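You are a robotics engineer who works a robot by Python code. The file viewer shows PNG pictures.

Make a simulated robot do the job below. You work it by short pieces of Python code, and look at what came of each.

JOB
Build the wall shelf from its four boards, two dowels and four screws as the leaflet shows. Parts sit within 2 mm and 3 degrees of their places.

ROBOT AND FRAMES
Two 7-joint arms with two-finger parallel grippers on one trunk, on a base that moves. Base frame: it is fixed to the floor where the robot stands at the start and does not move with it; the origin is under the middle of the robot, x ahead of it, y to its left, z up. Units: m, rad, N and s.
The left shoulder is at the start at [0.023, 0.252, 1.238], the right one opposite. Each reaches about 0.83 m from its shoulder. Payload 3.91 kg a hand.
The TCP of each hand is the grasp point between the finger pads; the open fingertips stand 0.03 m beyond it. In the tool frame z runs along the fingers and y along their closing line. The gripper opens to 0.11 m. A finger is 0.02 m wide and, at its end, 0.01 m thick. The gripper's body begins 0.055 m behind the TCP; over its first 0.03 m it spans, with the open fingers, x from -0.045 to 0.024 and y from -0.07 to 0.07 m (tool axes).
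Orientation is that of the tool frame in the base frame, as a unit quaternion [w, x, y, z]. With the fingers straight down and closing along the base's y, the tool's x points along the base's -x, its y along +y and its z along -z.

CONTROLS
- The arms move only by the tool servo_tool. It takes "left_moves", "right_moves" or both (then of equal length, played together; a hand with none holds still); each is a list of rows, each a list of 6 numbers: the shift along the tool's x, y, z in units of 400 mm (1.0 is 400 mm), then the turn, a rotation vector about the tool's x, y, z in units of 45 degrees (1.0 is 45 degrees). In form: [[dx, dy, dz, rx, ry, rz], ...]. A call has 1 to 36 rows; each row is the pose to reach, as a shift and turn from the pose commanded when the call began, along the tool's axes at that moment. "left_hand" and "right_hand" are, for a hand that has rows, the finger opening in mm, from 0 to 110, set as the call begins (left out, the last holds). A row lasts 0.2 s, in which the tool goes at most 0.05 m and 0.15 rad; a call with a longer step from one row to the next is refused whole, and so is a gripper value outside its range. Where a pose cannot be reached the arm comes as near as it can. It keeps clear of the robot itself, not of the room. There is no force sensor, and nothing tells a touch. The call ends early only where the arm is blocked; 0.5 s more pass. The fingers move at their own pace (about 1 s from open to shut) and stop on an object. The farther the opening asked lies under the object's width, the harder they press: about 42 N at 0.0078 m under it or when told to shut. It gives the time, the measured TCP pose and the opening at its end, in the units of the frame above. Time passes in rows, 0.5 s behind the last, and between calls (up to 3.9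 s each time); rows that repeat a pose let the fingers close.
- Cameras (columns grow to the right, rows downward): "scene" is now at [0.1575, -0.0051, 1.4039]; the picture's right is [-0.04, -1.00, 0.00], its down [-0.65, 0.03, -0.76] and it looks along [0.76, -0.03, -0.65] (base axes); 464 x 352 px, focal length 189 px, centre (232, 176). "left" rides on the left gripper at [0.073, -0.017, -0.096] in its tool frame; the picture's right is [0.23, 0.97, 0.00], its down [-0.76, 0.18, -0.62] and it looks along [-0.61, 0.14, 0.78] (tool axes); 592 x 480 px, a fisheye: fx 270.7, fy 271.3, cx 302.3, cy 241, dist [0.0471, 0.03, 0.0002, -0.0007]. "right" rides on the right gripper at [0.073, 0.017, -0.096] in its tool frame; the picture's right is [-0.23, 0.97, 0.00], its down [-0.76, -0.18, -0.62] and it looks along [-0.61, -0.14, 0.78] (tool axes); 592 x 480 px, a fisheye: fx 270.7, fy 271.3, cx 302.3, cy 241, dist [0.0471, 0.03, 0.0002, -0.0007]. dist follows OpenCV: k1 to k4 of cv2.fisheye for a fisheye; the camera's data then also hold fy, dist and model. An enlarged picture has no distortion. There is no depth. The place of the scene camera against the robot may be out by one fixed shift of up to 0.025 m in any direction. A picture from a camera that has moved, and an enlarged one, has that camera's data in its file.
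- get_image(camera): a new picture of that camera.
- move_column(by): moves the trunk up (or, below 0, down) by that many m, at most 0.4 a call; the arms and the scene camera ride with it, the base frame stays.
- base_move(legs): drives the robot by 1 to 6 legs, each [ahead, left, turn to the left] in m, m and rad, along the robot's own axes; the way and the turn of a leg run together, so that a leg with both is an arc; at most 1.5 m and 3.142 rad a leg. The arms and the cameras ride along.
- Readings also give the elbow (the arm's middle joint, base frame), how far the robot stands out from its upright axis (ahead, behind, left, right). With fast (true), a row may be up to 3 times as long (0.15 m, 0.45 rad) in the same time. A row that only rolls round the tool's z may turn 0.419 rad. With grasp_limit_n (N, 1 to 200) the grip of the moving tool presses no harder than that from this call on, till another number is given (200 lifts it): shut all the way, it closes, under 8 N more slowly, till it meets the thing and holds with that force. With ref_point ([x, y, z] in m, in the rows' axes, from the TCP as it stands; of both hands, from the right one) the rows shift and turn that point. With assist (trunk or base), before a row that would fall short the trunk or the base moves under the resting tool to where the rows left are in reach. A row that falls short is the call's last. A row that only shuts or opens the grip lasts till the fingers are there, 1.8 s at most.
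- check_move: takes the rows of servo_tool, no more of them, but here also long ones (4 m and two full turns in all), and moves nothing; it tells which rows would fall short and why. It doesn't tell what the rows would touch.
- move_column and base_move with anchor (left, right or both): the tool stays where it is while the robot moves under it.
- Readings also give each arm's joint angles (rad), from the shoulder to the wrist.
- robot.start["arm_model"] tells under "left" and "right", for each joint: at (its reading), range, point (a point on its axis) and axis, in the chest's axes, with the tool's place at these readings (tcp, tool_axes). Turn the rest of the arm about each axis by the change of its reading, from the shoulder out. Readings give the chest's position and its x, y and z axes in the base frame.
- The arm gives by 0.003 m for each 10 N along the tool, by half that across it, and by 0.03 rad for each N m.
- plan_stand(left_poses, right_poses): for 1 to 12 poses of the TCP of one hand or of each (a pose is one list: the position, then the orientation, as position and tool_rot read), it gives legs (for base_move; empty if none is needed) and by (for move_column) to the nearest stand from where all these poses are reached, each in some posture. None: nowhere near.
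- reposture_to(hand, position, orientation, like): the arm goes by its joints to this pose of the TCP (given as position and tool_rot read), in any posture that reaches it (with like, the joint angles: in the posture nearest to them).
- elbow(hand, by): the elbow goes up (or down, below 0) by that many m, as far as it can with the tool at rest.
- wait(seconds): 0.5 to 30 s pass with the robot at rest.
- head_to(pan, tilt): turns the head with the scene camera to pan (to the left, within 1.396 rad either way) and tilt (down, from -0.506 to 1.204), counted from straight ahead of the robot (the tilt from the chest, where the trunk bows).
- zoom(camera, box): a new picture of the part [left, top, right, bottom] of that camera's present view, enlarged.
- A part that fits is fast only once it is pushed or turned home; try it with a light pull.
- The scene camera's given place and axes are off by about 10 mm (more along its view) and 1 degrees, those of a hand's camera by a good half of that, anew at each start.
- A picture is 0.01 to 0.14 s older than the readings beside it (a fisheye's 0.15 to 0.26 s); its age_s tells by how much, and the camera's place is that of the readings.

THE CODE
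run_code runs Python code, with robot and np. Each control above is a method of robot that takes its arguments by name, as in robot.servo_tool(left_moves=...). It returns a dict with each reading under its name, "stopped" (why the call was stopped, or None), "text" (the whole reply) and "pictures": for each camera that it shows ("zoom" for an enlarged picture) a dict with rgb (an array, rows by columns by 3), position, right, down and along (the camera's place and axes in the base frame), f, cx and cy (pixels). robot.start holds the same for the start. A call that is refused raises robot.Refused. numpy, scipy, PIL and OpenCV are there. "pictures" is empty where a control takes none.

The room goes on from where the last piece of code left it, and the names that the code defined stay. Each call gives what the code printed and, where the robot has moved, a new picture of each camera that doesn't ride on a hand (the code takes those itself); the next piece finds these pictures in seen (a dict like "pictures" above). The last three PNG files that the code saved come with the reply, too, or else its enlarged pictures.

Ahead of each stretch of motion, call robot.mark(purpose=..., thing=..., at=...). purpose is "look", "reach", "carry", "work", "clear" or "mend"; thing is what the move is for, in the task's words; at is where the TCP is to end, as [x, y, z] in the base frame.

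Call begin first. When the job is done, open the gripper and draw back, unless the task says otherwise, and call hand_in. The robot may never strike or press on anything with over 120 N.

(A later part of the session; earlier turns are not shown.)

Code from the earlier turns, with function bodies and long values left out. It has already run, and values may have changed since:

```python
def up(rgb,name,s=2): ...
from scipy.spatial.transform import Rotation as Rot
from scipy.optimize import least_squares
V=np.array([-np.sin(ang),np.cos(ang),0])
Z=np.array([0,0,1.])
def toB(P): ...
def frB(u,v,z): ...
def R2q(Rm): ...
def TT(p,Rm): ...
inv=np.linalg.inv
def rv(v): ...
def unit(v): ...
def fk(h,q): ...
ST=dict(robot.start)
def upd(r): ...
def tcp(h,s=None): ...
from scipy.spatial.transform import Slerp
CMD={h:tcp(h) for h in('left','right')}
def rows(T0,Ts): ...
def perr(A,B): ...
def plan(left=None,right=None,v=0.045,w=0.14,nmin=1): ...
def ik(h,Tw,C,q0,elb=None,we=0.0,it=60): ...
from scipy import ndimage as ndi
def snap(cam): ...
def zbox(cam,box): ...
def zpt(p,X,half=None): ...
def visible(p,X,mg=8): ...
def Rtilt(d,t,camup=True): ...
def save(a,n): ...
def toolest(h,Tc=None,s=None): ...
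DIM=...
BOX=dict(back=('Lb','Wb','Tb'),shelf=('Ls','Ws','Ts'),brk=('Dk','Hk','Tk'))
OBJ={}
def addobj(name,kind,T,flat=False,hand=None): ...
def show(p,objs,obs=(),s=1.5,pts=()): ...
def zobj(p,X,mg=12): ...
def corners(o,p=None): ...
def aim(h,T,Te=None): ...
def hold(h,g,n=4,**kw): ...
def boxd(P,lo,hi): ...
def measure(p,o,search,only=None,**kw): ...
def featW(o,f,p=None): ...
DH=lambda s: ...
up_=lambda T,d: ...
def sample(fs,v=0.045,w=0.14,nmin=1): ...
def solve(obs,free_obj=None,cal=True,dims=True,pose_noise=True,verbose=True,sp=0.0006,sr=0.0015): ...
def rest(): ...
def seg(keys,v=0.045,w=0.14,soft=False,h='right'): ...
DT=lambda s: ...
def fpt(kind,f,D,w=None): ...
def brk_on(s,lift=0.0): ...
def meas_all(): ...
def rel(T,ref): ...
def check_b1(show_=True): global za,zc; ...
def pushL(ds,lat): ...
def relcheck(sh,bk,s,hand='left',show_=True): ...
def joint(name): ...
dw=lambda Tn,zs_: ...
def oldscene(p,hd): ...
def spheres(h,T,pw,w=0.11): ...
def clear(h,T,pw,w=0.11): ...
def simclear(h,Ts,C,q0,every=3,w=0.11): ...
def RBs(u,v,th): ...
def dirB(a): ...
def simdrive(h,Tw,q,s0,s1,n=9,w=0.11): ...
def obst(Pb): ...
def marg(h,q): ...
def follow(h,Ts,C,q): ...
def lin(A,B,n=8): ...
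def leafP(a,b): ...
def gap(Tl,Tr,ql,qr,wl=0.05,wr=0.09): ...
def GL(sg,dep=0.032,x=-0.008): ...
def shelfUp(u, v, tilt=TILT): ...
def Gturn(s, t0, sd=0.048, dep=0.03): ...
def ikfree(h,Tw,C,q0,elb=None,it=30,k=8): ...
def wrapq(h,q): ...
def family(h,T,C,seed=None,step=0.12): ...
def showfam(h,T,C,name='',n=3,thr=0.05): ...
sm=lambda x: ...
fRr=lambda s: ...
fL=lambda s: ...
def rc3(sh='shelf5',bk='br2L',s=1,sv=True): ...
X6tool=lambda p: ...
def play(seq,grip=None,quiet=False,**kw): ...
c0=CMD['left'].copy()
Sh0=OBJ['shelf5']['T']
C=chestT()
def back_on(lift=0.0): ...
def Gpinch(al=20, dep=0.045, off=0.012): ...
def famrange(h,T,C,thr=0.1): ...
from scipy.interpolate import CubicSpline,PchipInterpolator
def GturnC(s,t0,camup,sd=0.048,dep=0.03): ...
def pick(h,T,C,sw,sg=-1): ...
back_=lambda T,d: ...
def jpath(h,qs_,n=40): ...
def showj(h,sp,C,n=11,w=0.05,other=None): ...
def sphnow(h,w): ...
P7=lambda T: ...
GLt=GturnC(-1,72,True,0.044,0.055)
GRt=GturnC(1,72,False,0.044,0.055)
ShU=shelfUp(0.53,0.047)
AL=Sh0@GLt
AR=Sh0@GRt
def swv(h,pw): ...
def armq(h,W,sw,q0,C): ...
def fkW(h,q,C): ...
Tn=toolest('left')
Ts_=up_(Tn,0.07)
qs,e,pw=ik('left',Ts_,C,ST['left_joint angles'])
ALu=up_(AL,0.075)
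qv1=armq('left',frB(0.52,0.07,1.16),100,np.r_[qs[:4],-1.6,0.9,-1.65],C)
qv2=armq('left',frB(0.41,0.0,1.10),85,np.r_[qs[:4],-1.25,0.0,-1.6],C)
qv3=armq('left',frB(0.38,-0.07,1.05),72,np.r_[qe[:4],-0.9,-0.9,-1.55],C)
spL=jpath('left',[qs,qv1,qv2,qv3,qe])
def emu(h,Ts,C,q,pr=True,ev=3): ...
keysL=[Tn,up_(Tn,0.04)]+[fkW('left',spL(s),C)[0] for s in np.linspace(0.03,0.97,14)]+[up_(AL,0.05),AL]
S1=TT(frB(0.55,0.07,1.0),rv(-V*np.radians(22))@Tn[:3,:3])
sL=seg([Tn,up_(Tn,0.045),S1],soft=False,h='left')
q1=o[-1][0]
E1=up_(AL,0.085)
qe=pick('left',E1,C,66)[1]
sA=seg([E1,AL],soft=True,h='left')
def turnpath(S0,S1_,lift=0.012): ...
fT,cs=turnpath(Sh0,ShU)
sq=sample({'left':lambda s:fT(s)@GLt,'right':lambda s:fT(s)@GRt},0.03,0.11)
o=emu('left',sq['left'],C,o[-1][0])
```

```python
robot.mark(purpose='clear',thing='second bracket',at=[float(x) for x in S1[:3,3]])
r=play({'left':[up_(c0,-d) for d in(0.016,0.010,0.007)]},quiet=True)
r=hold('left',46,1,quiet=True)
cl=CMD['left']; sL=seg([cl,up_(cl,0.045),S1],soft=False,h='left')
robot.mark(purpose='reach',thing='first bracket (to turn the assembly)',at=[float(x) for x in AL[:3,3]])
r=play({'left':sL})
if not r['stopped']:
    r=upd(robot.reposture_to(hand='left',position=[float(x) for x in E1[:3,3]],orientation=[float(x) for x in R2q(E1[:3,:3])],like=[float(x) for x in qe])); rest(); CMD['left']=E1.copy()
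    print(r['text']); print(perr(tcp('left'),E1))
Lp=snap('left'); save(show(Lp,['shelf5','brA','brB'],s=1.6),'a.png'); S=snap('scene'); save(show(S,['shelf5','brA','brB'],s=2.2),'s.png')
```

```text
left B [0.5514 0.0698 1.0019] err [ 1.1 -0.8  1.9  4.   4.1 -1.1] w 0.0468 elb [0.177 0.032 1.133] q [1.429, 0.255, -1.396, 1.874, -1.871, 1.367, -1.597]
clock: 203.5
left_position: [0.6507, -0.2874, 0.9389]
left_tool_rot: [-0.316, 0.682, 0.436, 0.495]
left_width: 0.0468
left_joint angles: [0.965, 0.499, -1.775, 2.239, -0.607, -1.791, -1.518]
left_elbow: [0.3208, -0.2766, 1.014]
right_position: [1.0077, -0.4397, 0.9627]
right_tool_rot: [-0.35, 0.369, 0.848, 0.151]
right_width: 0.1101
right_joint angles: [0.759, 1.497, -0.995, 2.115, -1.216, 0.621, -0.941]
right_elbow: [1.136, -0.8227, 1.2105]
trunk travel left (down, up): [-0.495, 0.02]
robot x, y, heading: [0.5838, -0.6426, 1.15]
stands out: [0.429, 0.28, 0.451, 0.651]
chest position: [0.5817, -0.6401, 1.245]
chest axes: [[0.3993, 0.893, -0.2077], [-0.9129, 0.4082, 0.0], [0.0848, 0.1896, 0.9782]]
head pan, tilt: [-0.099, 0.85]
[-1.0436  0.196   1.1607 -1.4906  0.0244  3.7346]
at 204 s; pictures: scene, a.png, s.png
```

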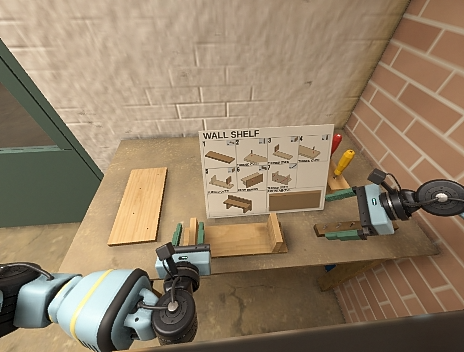

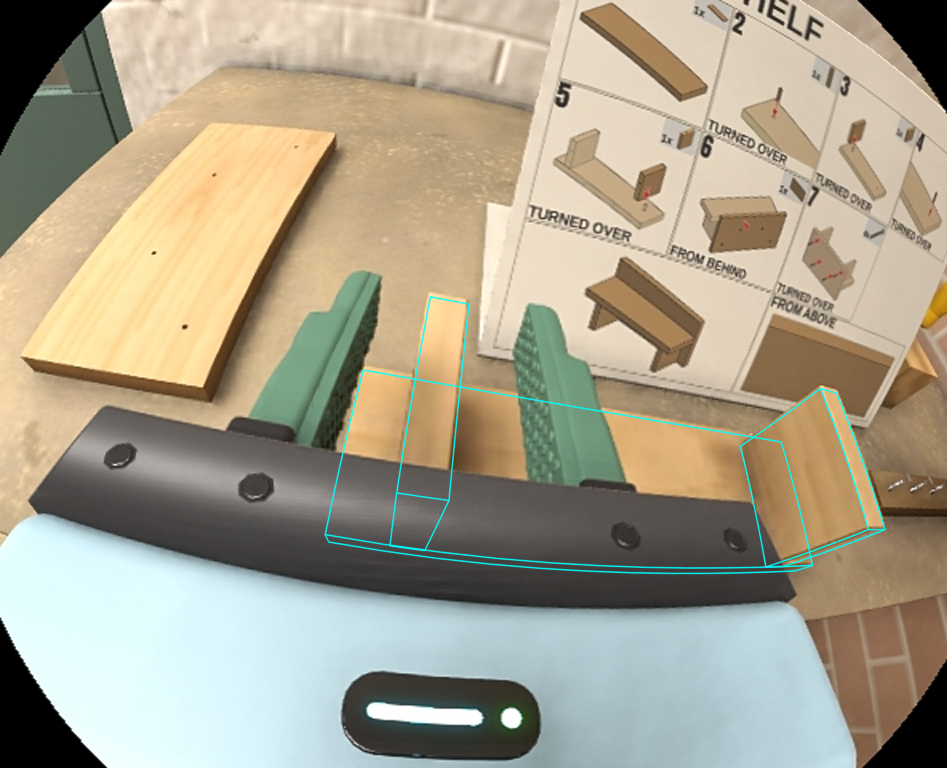

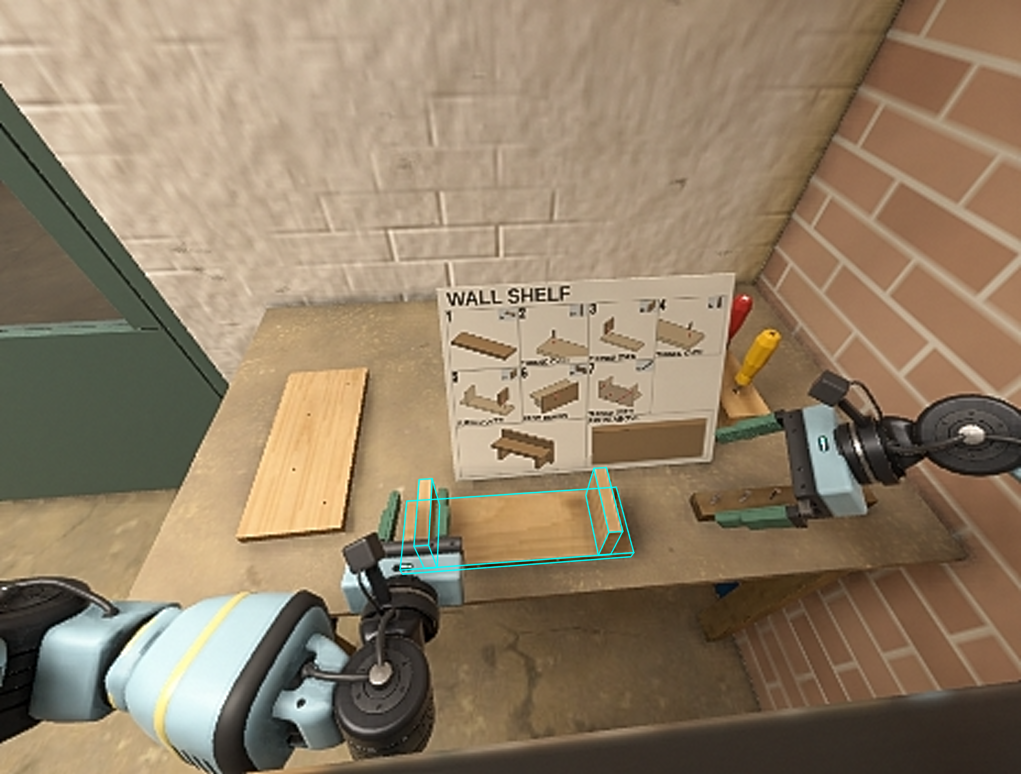

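```python
z=zobj(Lp,[leafP(0.27,0.3),leafP(0.5,0.3),leafP(0.27,0.6),leafP(0.5,0.6)],0); up(z['rgb'],'a.png',1.8)
z=zbox('left',[525,125,570,170]); up(z['rgb'],'b.png',1.2)
z=zpt(S,frB(0.914,0.27,0.994),20); up(z['rgb'],'c.png',1.5)
qr=np.array(ST['right_joint angles']); ER=up_(AR,0.08)
for sw in(60,80):
    f=pick('right',ER,C,sw); print(sw,f[1].round(2),f[2],toB(f[3][3])); showj('right',jpath('right',[qr,f[1]]),C,n=9,other=sphnow('left',0.05),w=0.11)
```

```text
60 [ 0.69  0.78 -1.51  2.33 -0.73 -1.55  1.55] 0.1788501491653096 [ 0.9496 -0.1483  1.0147]
0.0 [ 0.76  1.5  -1.    2.12 -1.22  0.62 -0.94] tcp [0.79 0.07 0.96] wr [0.91 0.02 1.1 ] obst 0.043 asm 0.069 other 0.259
0.1 [ 0.75  1.41 -1.06  2.14 -1.16  0.35 -0.63] tcp [0.74 0.08 0.97] wr [0.88 0.01 1.07] obst 0.049 asm 0.061 other 0.198
0.2 [ 0.74  1.32 -1.12  2.17 -1.1   0.08 -0.32] tcp [0.7  0.1  0.98] wr [ 0.85 -0.    1.04] obst 0.058 asm 0.031 other 0.175
0.4 [ 0.73  1.23 -1.19  2.2  -1.04 -0.19 -0.01] tcp [0.67 0.11 0.98] wr [ 0.81 -0.02  1.02] obst 0.070 asm 0.009 other 0.184
0.5 [ 0.72  1.14 -1.25  2.22 -0.98 -0.46  0.31] tcp [0.66 0.11 0.98] wr [ 0.77 -0.03  1.01] obst 0.084 asm 0.006 other 0.180
0.6 [ 0.71  1.05 -1.32  2.25 -0.92 -0.73  0.62] tcp [0.65 0.11 0.98] wr [ 0.74 -0.05  1.  ] obst 0.096 asm 0.006 other 0.158
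0.8 [ 0.7   0.96 -1.38  2.28 -0.86 -1.    0.93] tcp [0.64 0.1  0.97] wr [ 0.7  -0.07  0.99] obst 0.107 asm 0.001 other 0.123
0.9 [ 0.69  0.87 -1.44  2.31 -0.79 -1.28  1.24] tcp [0.64 0.08 0.95] wr [ 0.67 -0.1   0.99] obst 0.115 asm 0.012 other 0.096
1.0 [ 0.69  0.78 -1.51  2.33 -0.73 -1.55  1.55] tcp [0.64 0.06 0.93] wr [ 0.64 -0.12  0.99] obst 0.132 asm 0.013 other 0.079
80 [ 1.11  0.72 -1.96  2.33 -0.6  -1.75  1.81] 0.17885923289134764 [ 0.9363 -0.0666  1.0679]
0.0 [ 0.76  1.5  -1.    2.12 -1.22  0.62 -0.94] tcp [0.79 0.07 0.96] wr [0.91 0.02 1.1 ] obst 0.043 asm 0.069 other 0.259
0.1 [ 0.8   1.4  -1.12  2.14 -1.14  0.32 -0.6 ] tcp [0.73 0.09 0.97] wr [0.88 0.01 1.07] obst 0.050 asm 0.065 other 0.195
0.2 [ 0.85  1.3  -1.24  2.17 -1.06  0.03 -0.25] tcp [0.69 0.1  0.98] wr [0.84 0.   1.04] obst 0.060 asm 0.025 other 0.175
0.4 [ 0.89  1.21 -1.36  2.2  -0.98 -0.27  0.09] tcp [0.66 0.12 0.98] wr [ 0.8  -0.01  1.02] obst 0.073 asm 0.009 other 0.190
0.5 [ 0.93  1.11 -1.48  2.22 -0.91 -0.57  0.44] tcp [0.64 0.12 0.98] wr [ 0.76 -0.03  1.01] obst 0.086 asm 0.005 other 0.169
0.6 [ 0.98  1.01 -1.6   2.25 -0.83 -0.86  0.78] tcp [0.63 0.12 0.97] wr [ 0.72 -0.05  1.  ] obst 0.096 asm 0.006 other 0.139
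0.8 [ 1.02  0.92 -1.72  2.28 -0.75 -1.16  1.13] tcp [0.63 0.1  0.96] wr [ 0.69 -0.07  0.99] obst 0.102 asm -0.007 other 0.107
0.9 [ 1.06  0.82 -1.84  2.31 -0.68 -1.46  1.47] tcp [0.63 0.08 0.94] wr [ 0.66 -0.1   0.99] obst 0.110 asm 0.009 other 0.086
1.0 [ 1.11  0.72 -1.96  2.33 -0.6  -1.75  1.81] tcp [0.64 0.06 0.93] wr [ 0.64 -0.12  0.99] obst 0.132 asm 0.013 other 0.079
at 204 s; pictures: a.png, b.png, c.png
```

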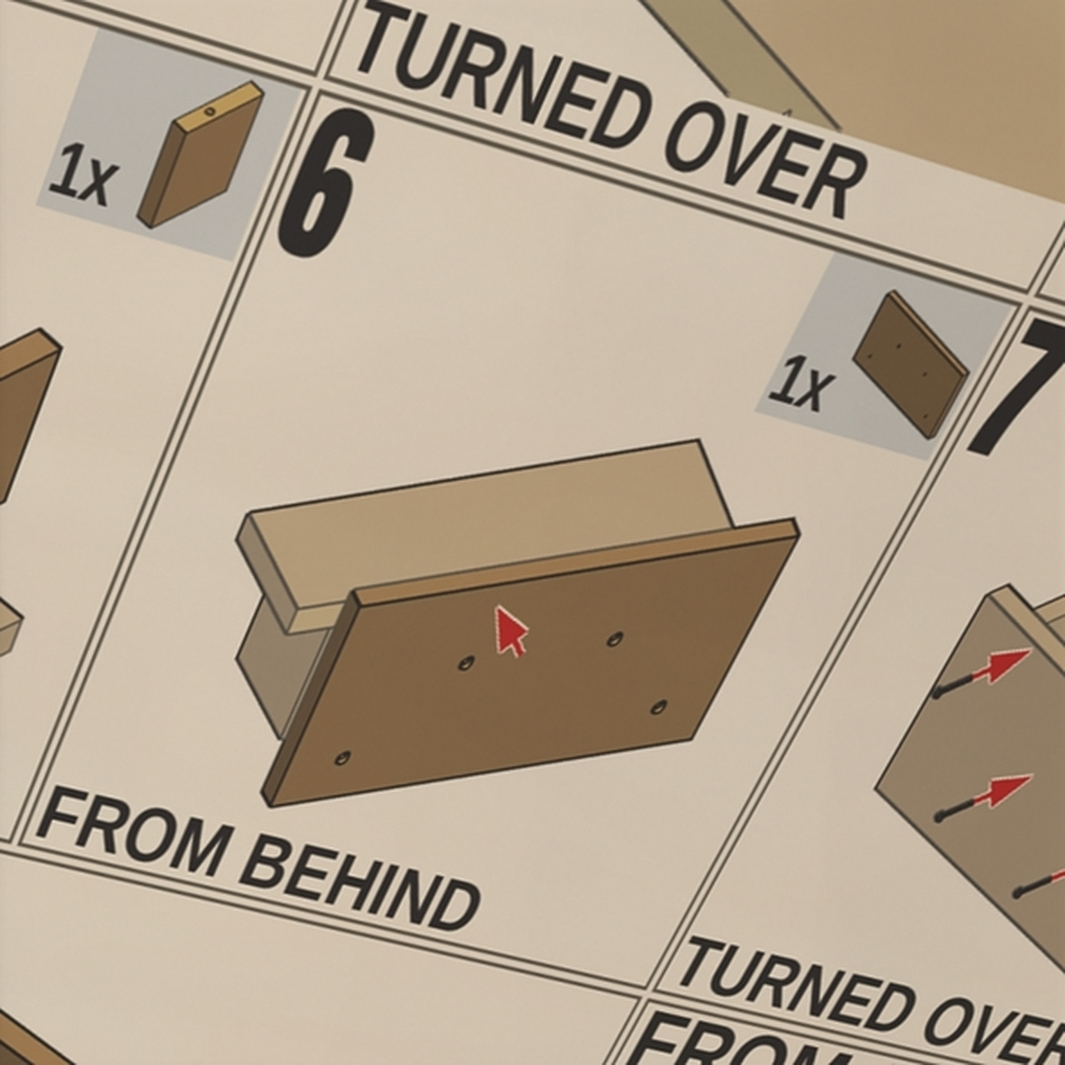

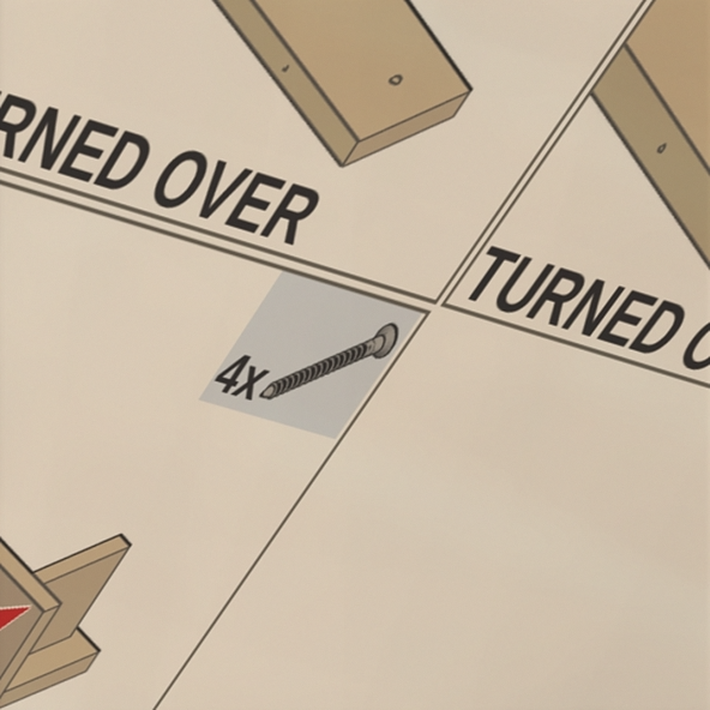

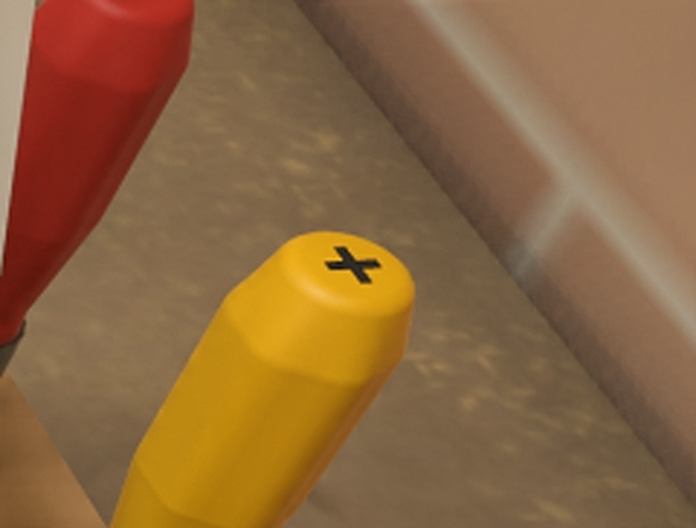

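```python
S2=TT(frB(0.745,0.085,1.01),Rtilt(dirB(152),55))
sR=seg([CMD['right'],S2],soft=False); o=emu('right',sR,C,qr); q1=o[-1][0]
ER=up_(AR,0.088); f=pick('right',ER,C,72); qeR=f[1]; showj('right',jpath('right',[q1,qeR]),C,n=13,other=sphnow('left',0.05),w=0.046)
sA=seg([ER,AR],soft=True); o=emu('right',sA,C,qeR); o=emu('right',sq['right'],C,o[-1][0])
```

```text
0 e0.0000 [ 0.78  1.48 -0.98  2.16 -1.22  0.54 -0.86] sw 99 elb [ 1.07 -0.22  1.21] [0.123 0.149 0.044]
1 e0.0000 [ 0.79  1.47 -0.97  2.21 -1.27  0.46 -0.74] sw 97 elb [ 1.07 -0.22  1.2 ] [0.128 0.16  0.045]
0.0 [ 0.79  1.47 -0.97  2.21 -1.27  0.46 -0.74] tcp [0.75 0.08 1.01] wr [0.88 0.01 1.12] obst 0.045 asm 0.088 other 0.234
0.1 [ 0.8   1.41 -1.04  2.22 -1.22  0.28 -0.54] tcp [0.71 0.09 1.02] wr [0.86 0.01 1.1 ] obst 0.049 asm 0.089 other 0.209
0.2 [ 0.82  1.35 -1.1   2.24 -1.16  0.1  -0.34] tcp [0.69 0.1  1.02] wr [0.84 0.   1.08] obst 0.055 asm 0.087 other 0.196
0.2 [ 0.83  1.29 -1.17  2.25 -1.11 -0.08 -0.13] tcp [0.67 0.11 1.03] wr [ 0.82 -0.    1.07] obst 0.061 asm 0.087 other 0.194
0.3 [ 0.84  1.23 -1.24  2.26 -1.06 -0.26  0.07] tcp [0.66 0.11 1.03] wr [ 0.8  -0.01  1.05] obst 0.069 asm 0.072 other 0.198
0.4 [ 0.86  1.18 -1.3   2.27 -1.01 -0.43  0.27] tcp [0.65 0.12 1.03] wr [ 0.78 -0.02  1.04] obst 0.078 asm 0.055 other 0.186
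0.5 [ 0.87  1.12 -1.37  2.28 -0.96 -0.61  0.47] tcp [0.64 0.12 1.02] wr [ 0.75 -0.03  1.03] obst 0.088 asm 0.046 other 0.172
0.6 [ 0.88  1.06 -1.44  2.3  -0.91 -0.79  0.67] tcp [0.64 0.12 1.01] wr [ 0.73 -0.05  1.02] obst 0.099 asm 0.041 other 0.152
0.7 [ 0.9   1.   -1.5   2.31 -0.86 -0.97  0.88] tcp [0.64 0.11 1.  ] wr [ 0.71 -0.06  1.01] obst 0.111 asm 0.027 other 0.129
0.8 [ 0.91  0.94 -1.57  2.32 -0.81 -1.15  1.08] tcp [0.64 0.11 0.99] wr [ 0.69 -0.07  1.01] obst 0.117 asm 0.004 other 0.110
0.8 [ 0.92  0.88 -1.64  2.33 -0.75 -1.33  1.28] tcp [0.64 0.09 0.97] wr [ 0.67 -0.09  1.  ] obst 0.118 asm 0.016 other 0.095
0.9 [ 0.93  0.82 -1.7   2.35 -0.7  -1.5   1.48] tcp [0.64 0.08 0.95] wr [ 0.66 -0.11  1.  ] obst 0.124 asm 0.031 other 0.084
1.0 [ 0.95  0.77 -1.77  2.36 -0.65 -1.68  1.69] tcp [0.64 0.06 0.94] wr [ 0.64 -0.12  1.  ] obst 0.136 asm 0.021 other 0.079
0 e0.0000 [ 0.91  0.75 -1.8   2.24 -0.7  -1.63  1.76] sw 72 elb [ 0.94 -0.1   1.04] [0.117 0.278 0.17 ]
3 e0.0000 [ 0.86  0.7  -1.83  2.08 -0.76 -1.57  1.86] sw 73 elb [ 0.93 -0.11  1.02] [0.093 0.278 0.181]
0 e0.0000 [ 0.87  0.72 -1.82  2.13 -0.72 -1.58  1.84] sw 73 elb [ 0.93 -0.11  1.03] [0.097 0.278 0.178]
3 e0.0000 [ 0.97  0.77 -1.7   2.29 -0.27 -1.56  1.69] sw 74 elb [ 0.95 -0.09  1.05] [0.104 0.276 0.164]
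6 e0.0000 [ 1.08  0.79 -1.56  2.32  0.26 -1.54  1.57] sw 76 elb [ 0.95 -0.07  1.08] [0.107 0.274 0.161]
9 e0.0000 [ 1.17  0.77 -1.44  2.2   0.75 -1.53  1.42] sw 77 elb [ 0.95 -0.05  1.1 ] [0.107 0.251 0.166]
12 e0.0000 [ 1.22  0.71 -1.38  1.98  1.14 -1.57  1.25] sw 76 elb [ 0.93 -0.04  1.1 ] [0.103 0.216 0.181]
15 e0.0000 [ 1.23  0.61 -1.36  1.69  1.42 -1.68  1.07] sw 76 elb [ 0.9  -0.02  1.1 ] [0.073 0.181 0.209]
18 e0.0000 [ 1.22  0.57 -1.37  1.57  1.47 -1.7   1.  ] sw 76 elb [ 0.89 -0.02  1.09] [0.055 0.17  0.223]
19 e0.0000 [ 1.22  0.57 -1.37  1.57  1.47 -1.7   1.  ] sw 76 elb [ 0.89 -0.02  1.09] [0.055 0.17  0.223]
at 204 s; pictures: none, as the robot has not moved
```

```python
def objd(P,o):
    T=OBJ[o]['T']; hd=np.array([DIM[k]/2 for k in BOX[OBJ[o]['kind']]]); return boxd((P-T[:3,3])@T[:3,:3],-hd,hd)
for dz,dv in((0.088,0),(0.11,0.01),(0.11,0.02)):
    ER=up_(AR,Z*dz+V*dv); f=pick('right',ER,C,72); qeR=f[1]; rec=[]
    for s in np.linspace(0,1,31):
        T,pw=fkW('right',q1+(qeR-q1)*s,C); P,R_=spheres('right',T,pw,0.046); d=np.minimum(objd(P,'brB'),objd(P,'shelf5'))-R_; rec.append((d.min(),d.argmin(),s,*toB(P[16])))
    print(dz,dv,f[2].round(2),np.round(min(rec),3))
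```

```text
0.088 0 0.16 [ 0.022 16.     0.8    0.679  0.     0.917]
0.11 0.01 0.11 [ 0.027 16.     0.833  0.669 -0.001  0.933]
0.11 0.02 0.13 [ 0.023 16.     0.867  0.662 -0.002  0.93 ]
at 204 s; pictures: none, as the robot has not moved
```

```python
ER=up_(AR,0.10); qeR=pick('right',ER,C,72)[1]
robot.mark(purpose='reach',thing='second bracket (to turn the assembly)',at=[float(x) for x in AR[:3,3]])
r=play({'right':sR},grip={'right':46})
if not r['stopped']:
    r=upd(robot.reposture_to(hand='right',position=[float(x) for x in ER[:3,3]],orientation=[float(x) for x in R2q(ER[:3,:3])],like=[float(x) for x in qeR])); rest(); CMD['right']=ER.copy()
    print(r['stopped'],ST['right_joint angles'],perr(tcp('right'),ER),ST['right_width'])
Rp=snap('right'); Lp=snap('left'); S=snap('scene')
OBS={}
for sr_ in(0.003,0.0015):
    new=[]
    for p in(Lp,Rp,S):
        for o_ in('shelf5','brA','brB'):
            if p is Rp and o_=='brA' and not visible(p,OBJ[o_]['T'][:3,3]): continue
            new+=measure(zobj(p,corners(o_),8),o_,sr_)
    solve(new,cal=False,dims=False,verbose=False)
print(rel(OBJ['shelf5']['T'],Sh0),rel(OBJ['brA']['T'],OBJ['shelf5']['T']@brk_on(-1)),rel(OBJ['brB']['T'],OBJ['shelf5']['T']@brk_on(1)))
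save(show(Rp,['shelf5','brA','brB'],s=1.6),'a.png'); save(show(S,['shelf5','brA','brB'],s=2.2),'s.png')
```

```text
right B [0.7468 0.0862 1.0087] err [ 2.1  0.3 -1.3 -5.7  3.2 -4.2] w 0.0458 elb [ 1.07  -0.217  1.203] q [0.784, 1.473, -0.962, 2.218, -1.269, 0.457, -0.735]
None [0.895, 0.773, -1.695, 2.395, -0.658, -1.677, 1.613] [-0.0115  0.7246  0.1585  0.0091 -2.3328  3.9729] 0.0458
[-0.51 -0.31 -0.22  0.   -0.    0.38] [ 1.1   1.48 -0.25  0.5   0.23  2.1 ] [-1.56 -0.   -0.16  0.34  0.26 -0.33]
at 209 s; pictures: scene, a.png, s.png
```

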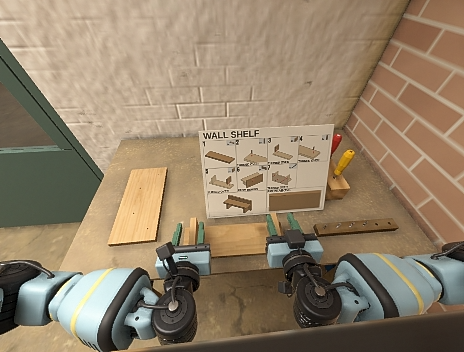

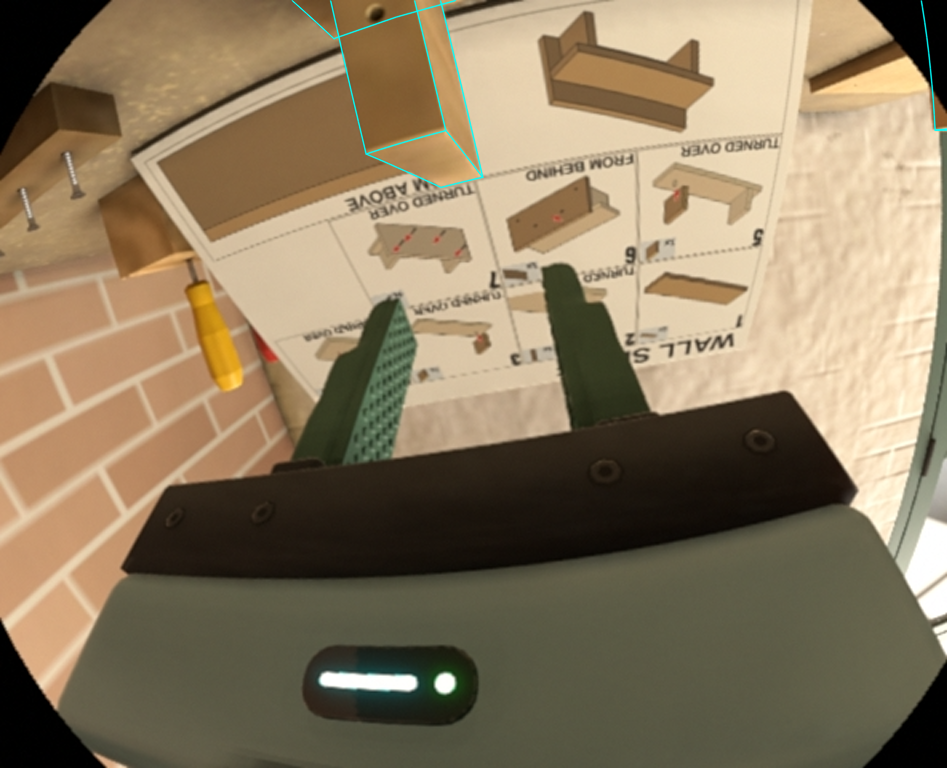

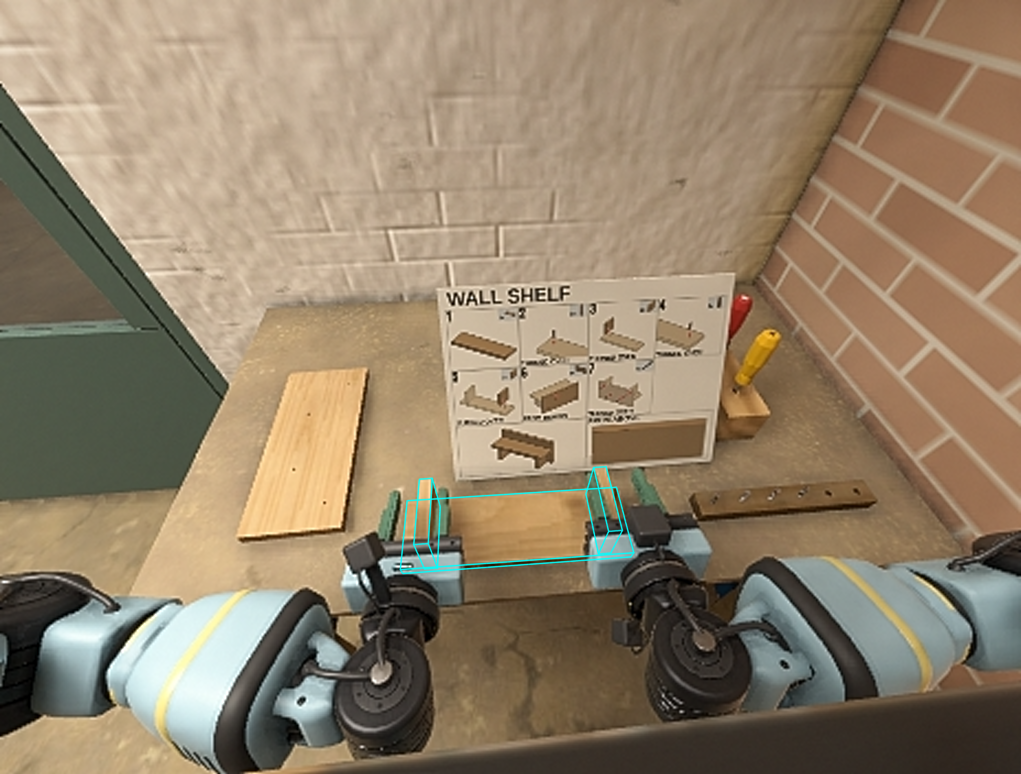

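```python
OBJ['shelf5']['T']=Sh0.copy(); OBJ['brA']['T']=Sh0@brk_on(-1); OBJ['brB']['T']=Sh0@brk_on(1)
zs1=zpt(Rp,frB(0.84,0.097,0.835),30); up(zs1['rgb'][::-1,::-1],'b.png',1.6); Rp_scr=Rp
AcL=aim('left',AL,toolest('left')); AcR=aim('right',AR,toolest('right'))
sA=plan(left=AcL,right=AcR,v=0.03)
fT,cs=turnpath(Sh0,ShU); sq=sample({'left':lambda s:fT(s)@GLt,'right':lambda s:fT(s)@GRt},0.03,0.11)
full={h:sA[h]+sq[h] for h in sq}; print(len(full['left'])); txt=robot.check_move(left_moves=rows(CMD['left'],full['left']),right_moves=rows(CMD['right'],full['right']))['text']; print(txt)
if txt.startswith('every row'):
    robot.mark(purpose='reach',thing='both brackets (to turn the assembly)',at=[float(x) for x in AR[:3,3]])
    r=play(sA); rest(); Lp=snap('left'); Rp=snap('right')
    save(show(Lp,['shelf5','brA'],s=1.6),'a.png'); save(show(Rp,['shelf5','brB'],s=1.6),'c.png')
```

```text
27
every row is in reach
left B [0.4052 0.0568 0.8519] err [ 0.  -0.1 -0.4 -2.2 -1.9 -5. ] w 0.0468 elb [ 0.11  -0.095  0.996] q [0.883, 0.471, -1.848, 1.981, -0.696, -1.653, -1.34]
right B [0.6412 0.0562 0.8536] err [-0.9  1.   0.3  6.9  0.8 -2.5] w 0.0458 elb [ 0.932 -0.117  1.011] q [0.792, 0.705, -1.766, 2.089, -0.787, -1.559, 1.826]
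at 212 s; pictures: scene, b.png, a.png, c.png
```

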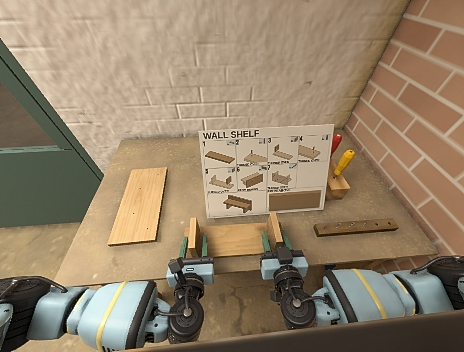

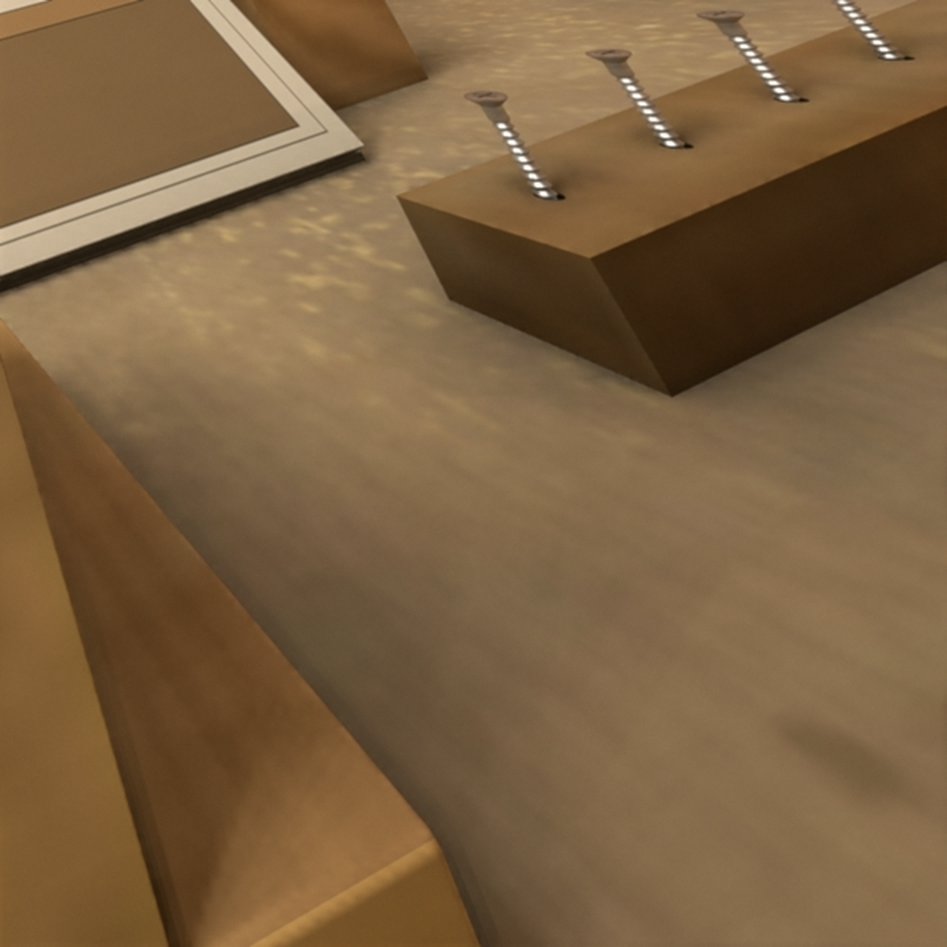

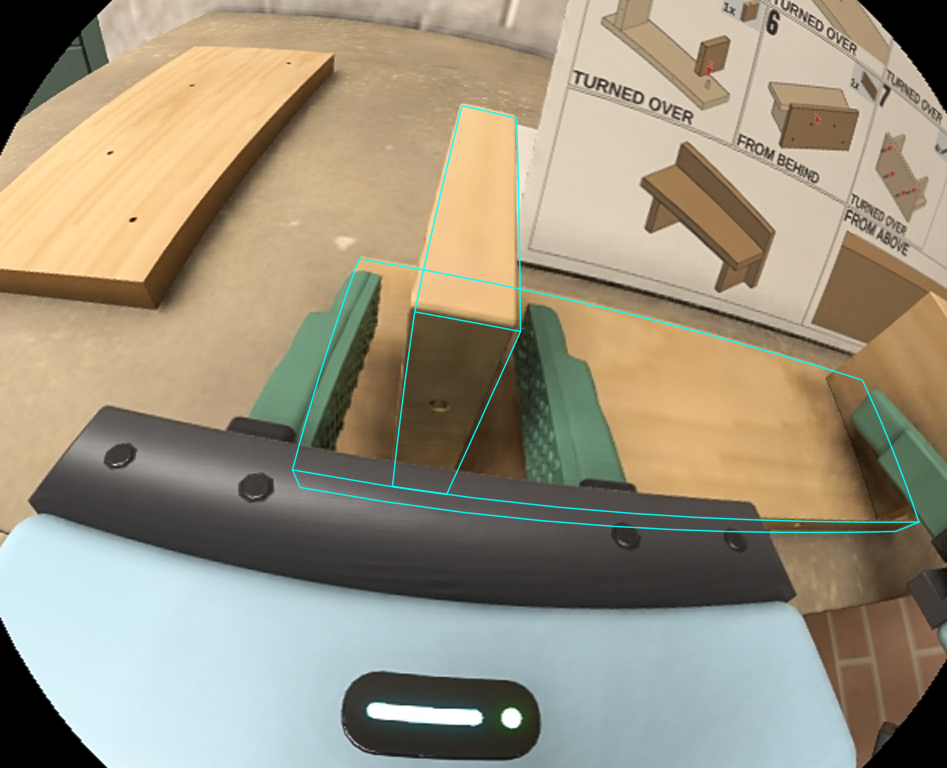

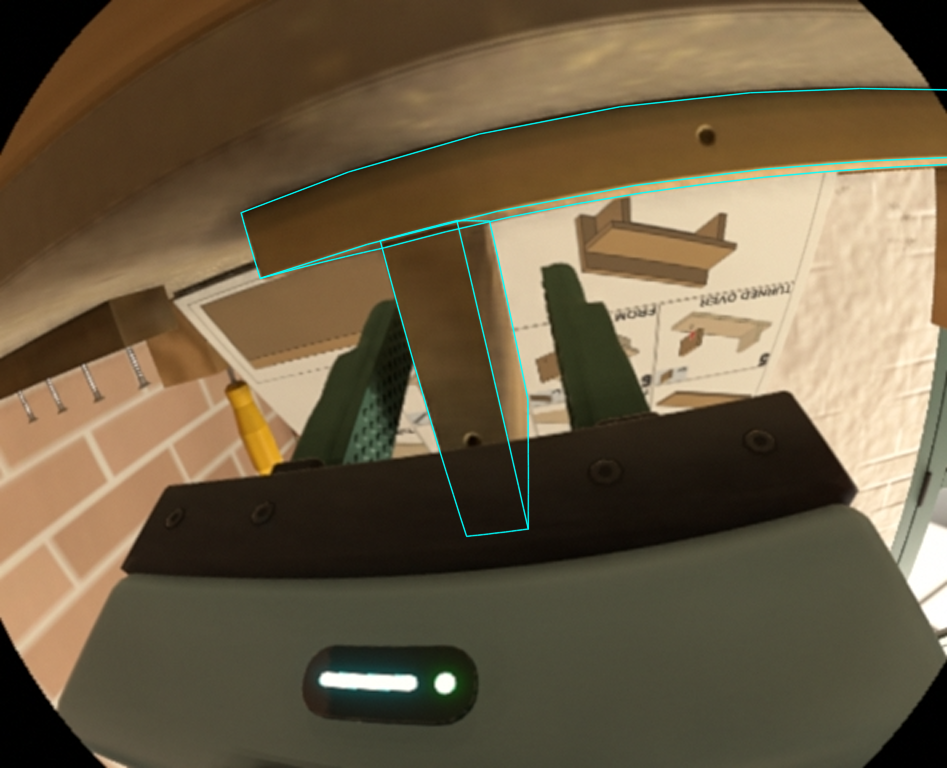

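```python
z=zpt(Rp,featW('shelf5',DH(1))-V*0.055,45); up(z['rgb'][::-1,::-1],'a.png',1.6)
z=zbox('right',[545,75,592,135]); up(z['rgb'][::-1,::-1],'b.png',1.6)
z=zpt(Rp,frB(0.87,0.097,0.835),45); up(z['rgb'][::-1,::-1],'c.png',1.6)
```

```text
at 212 s; pictures: a.png, b.png, c.png
```

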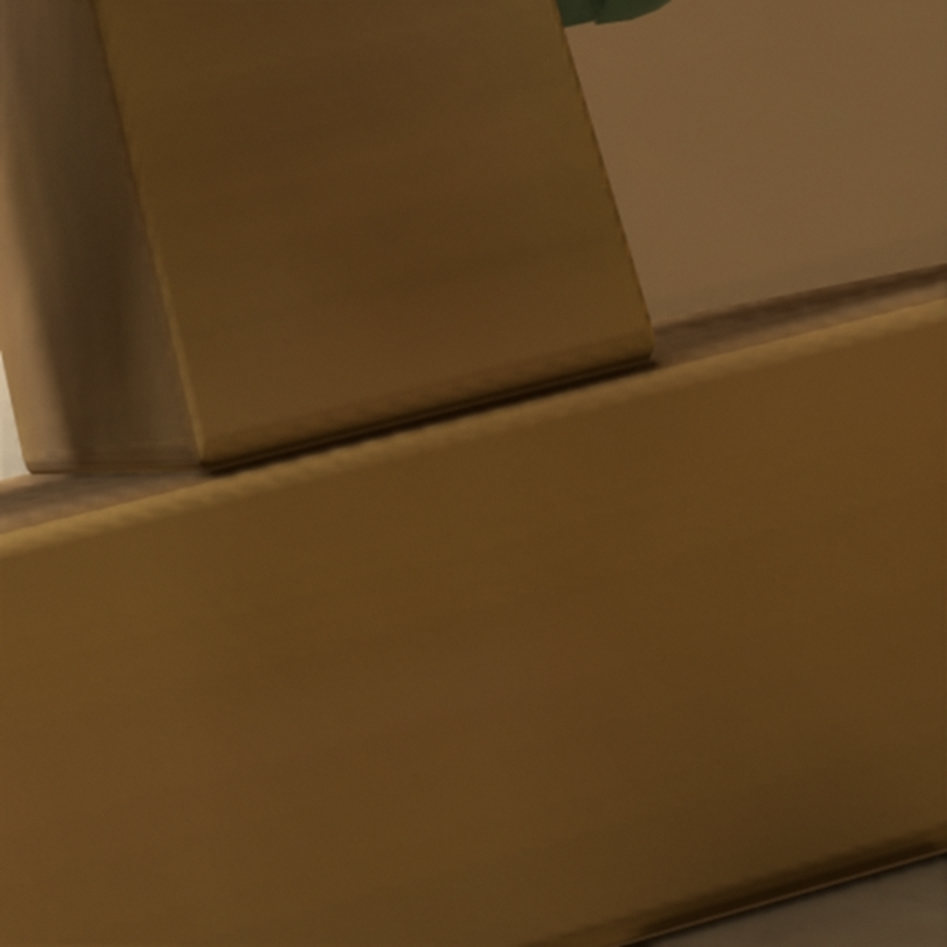

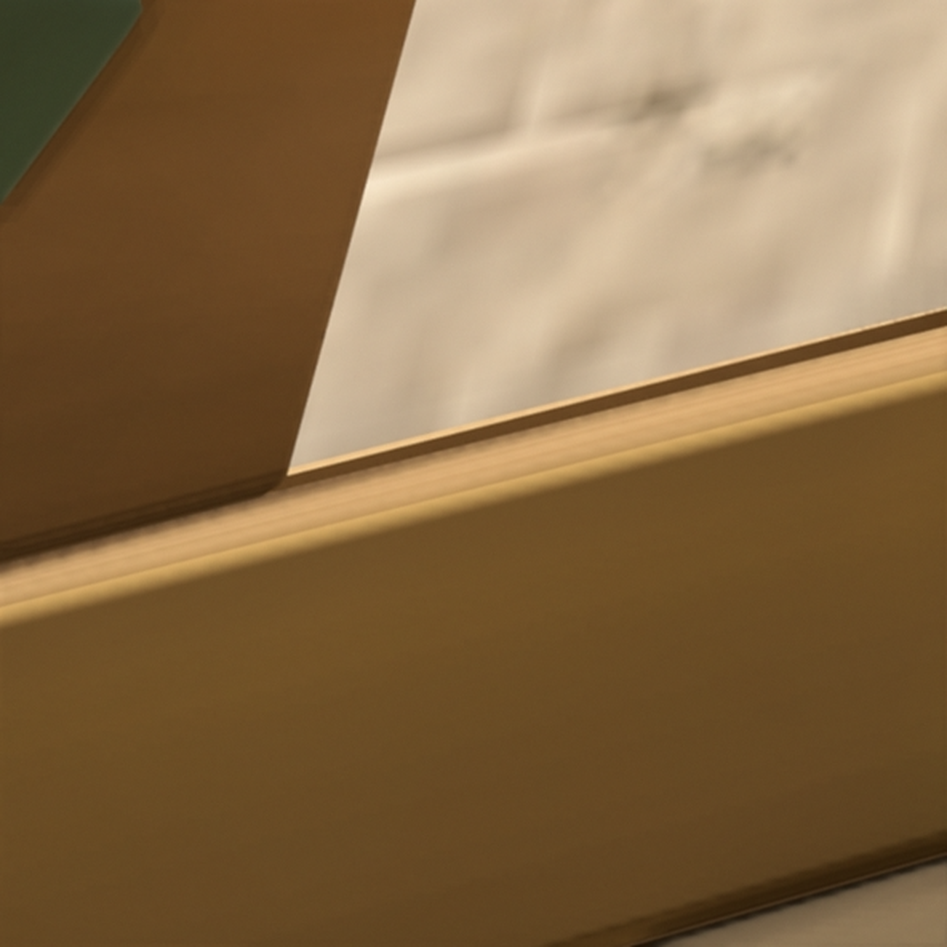

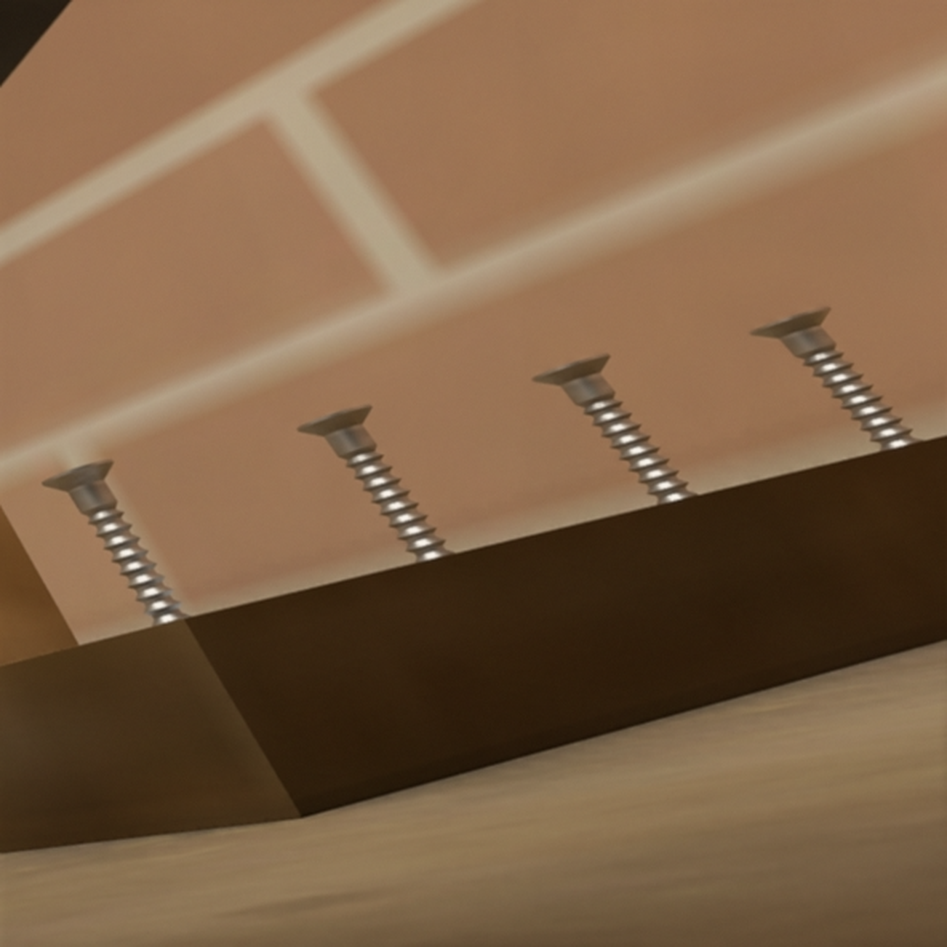

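```python
robot.mark(purpose='carry',thing='shelf with its brackets (turn back edges up)',at=[float(x) for x in (ShU@GRt)[:3,3]])
r=hold(['left','right'],0,1)
if abs(ST['left_width']-0.017)<0.003 and abs(ST['right_width']-0.017)<0.003:
    gl=inv(Sh0)@CMD['left']; gr=inv(Sh0)@CMD['right']
    sq=sample({'left':lambda s:fT(s)@gl,'right':lambda s:fT(s)@gr},0.03,0.11)
    r=play(sq); rest()
    addobj('shelf6','shelf',ShU); addobj('brA','brk',ShU@brk_on(-1)); addobj('brB','brk',ShU@brk_on(1))
    Lp=snap('left'); Rp=snap('right'); S=snap('scene'); A3=['shelf6','brA','brB']
    save(show(Lp,A3,s=1.6),'a.png'); save(show(Rp,A3,s=1.6),'b.png'); save(show(zobj(S,corners('shelf6'),25),A3,s=2.2),'c.png')
```

```text
left B [0.405  0.0579 0.8518] err [ 0.3  1.  -0.5  2.  -2.5 -2.8] w 0.0176 elb [ 0.11  -0.095  0.996] q [0.883, 0.471, -1.848, 1.983, -0.695, -1.655, -1.34]
right B [0.6425 0.0563 0.8525] err [ 0.3  0.6 -0.8  5.  -2.3 -5.1] w 0.0176 elb [ 0.932 -0.119  1.011] q [0.791, 0.707, -1.765, 2.086, -0.787, -1.56, 1.827]
left B [0.4115 0.0915 0.8741] err [-0.  -0.4  3.   2.1 -0.1 -0.1] w 0.0176 elb [ 0.157 -0.005  1.065] q [1.183, 0.311, -1.3, 1.44, 1.386, -1.775, -2.066]
right B [0.6488 0.0932 0.8727] err [0.2 0.1 0.7 4.8 0.2 0.9] w 0.0176 elb [ 0.887 -0.018  1.075] q [1.154, 0.55, -1.265, 1.58, 1.41, -1.77, 1.004]
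at 217 s; pictures: scene, a.png, b.png, c.png
```

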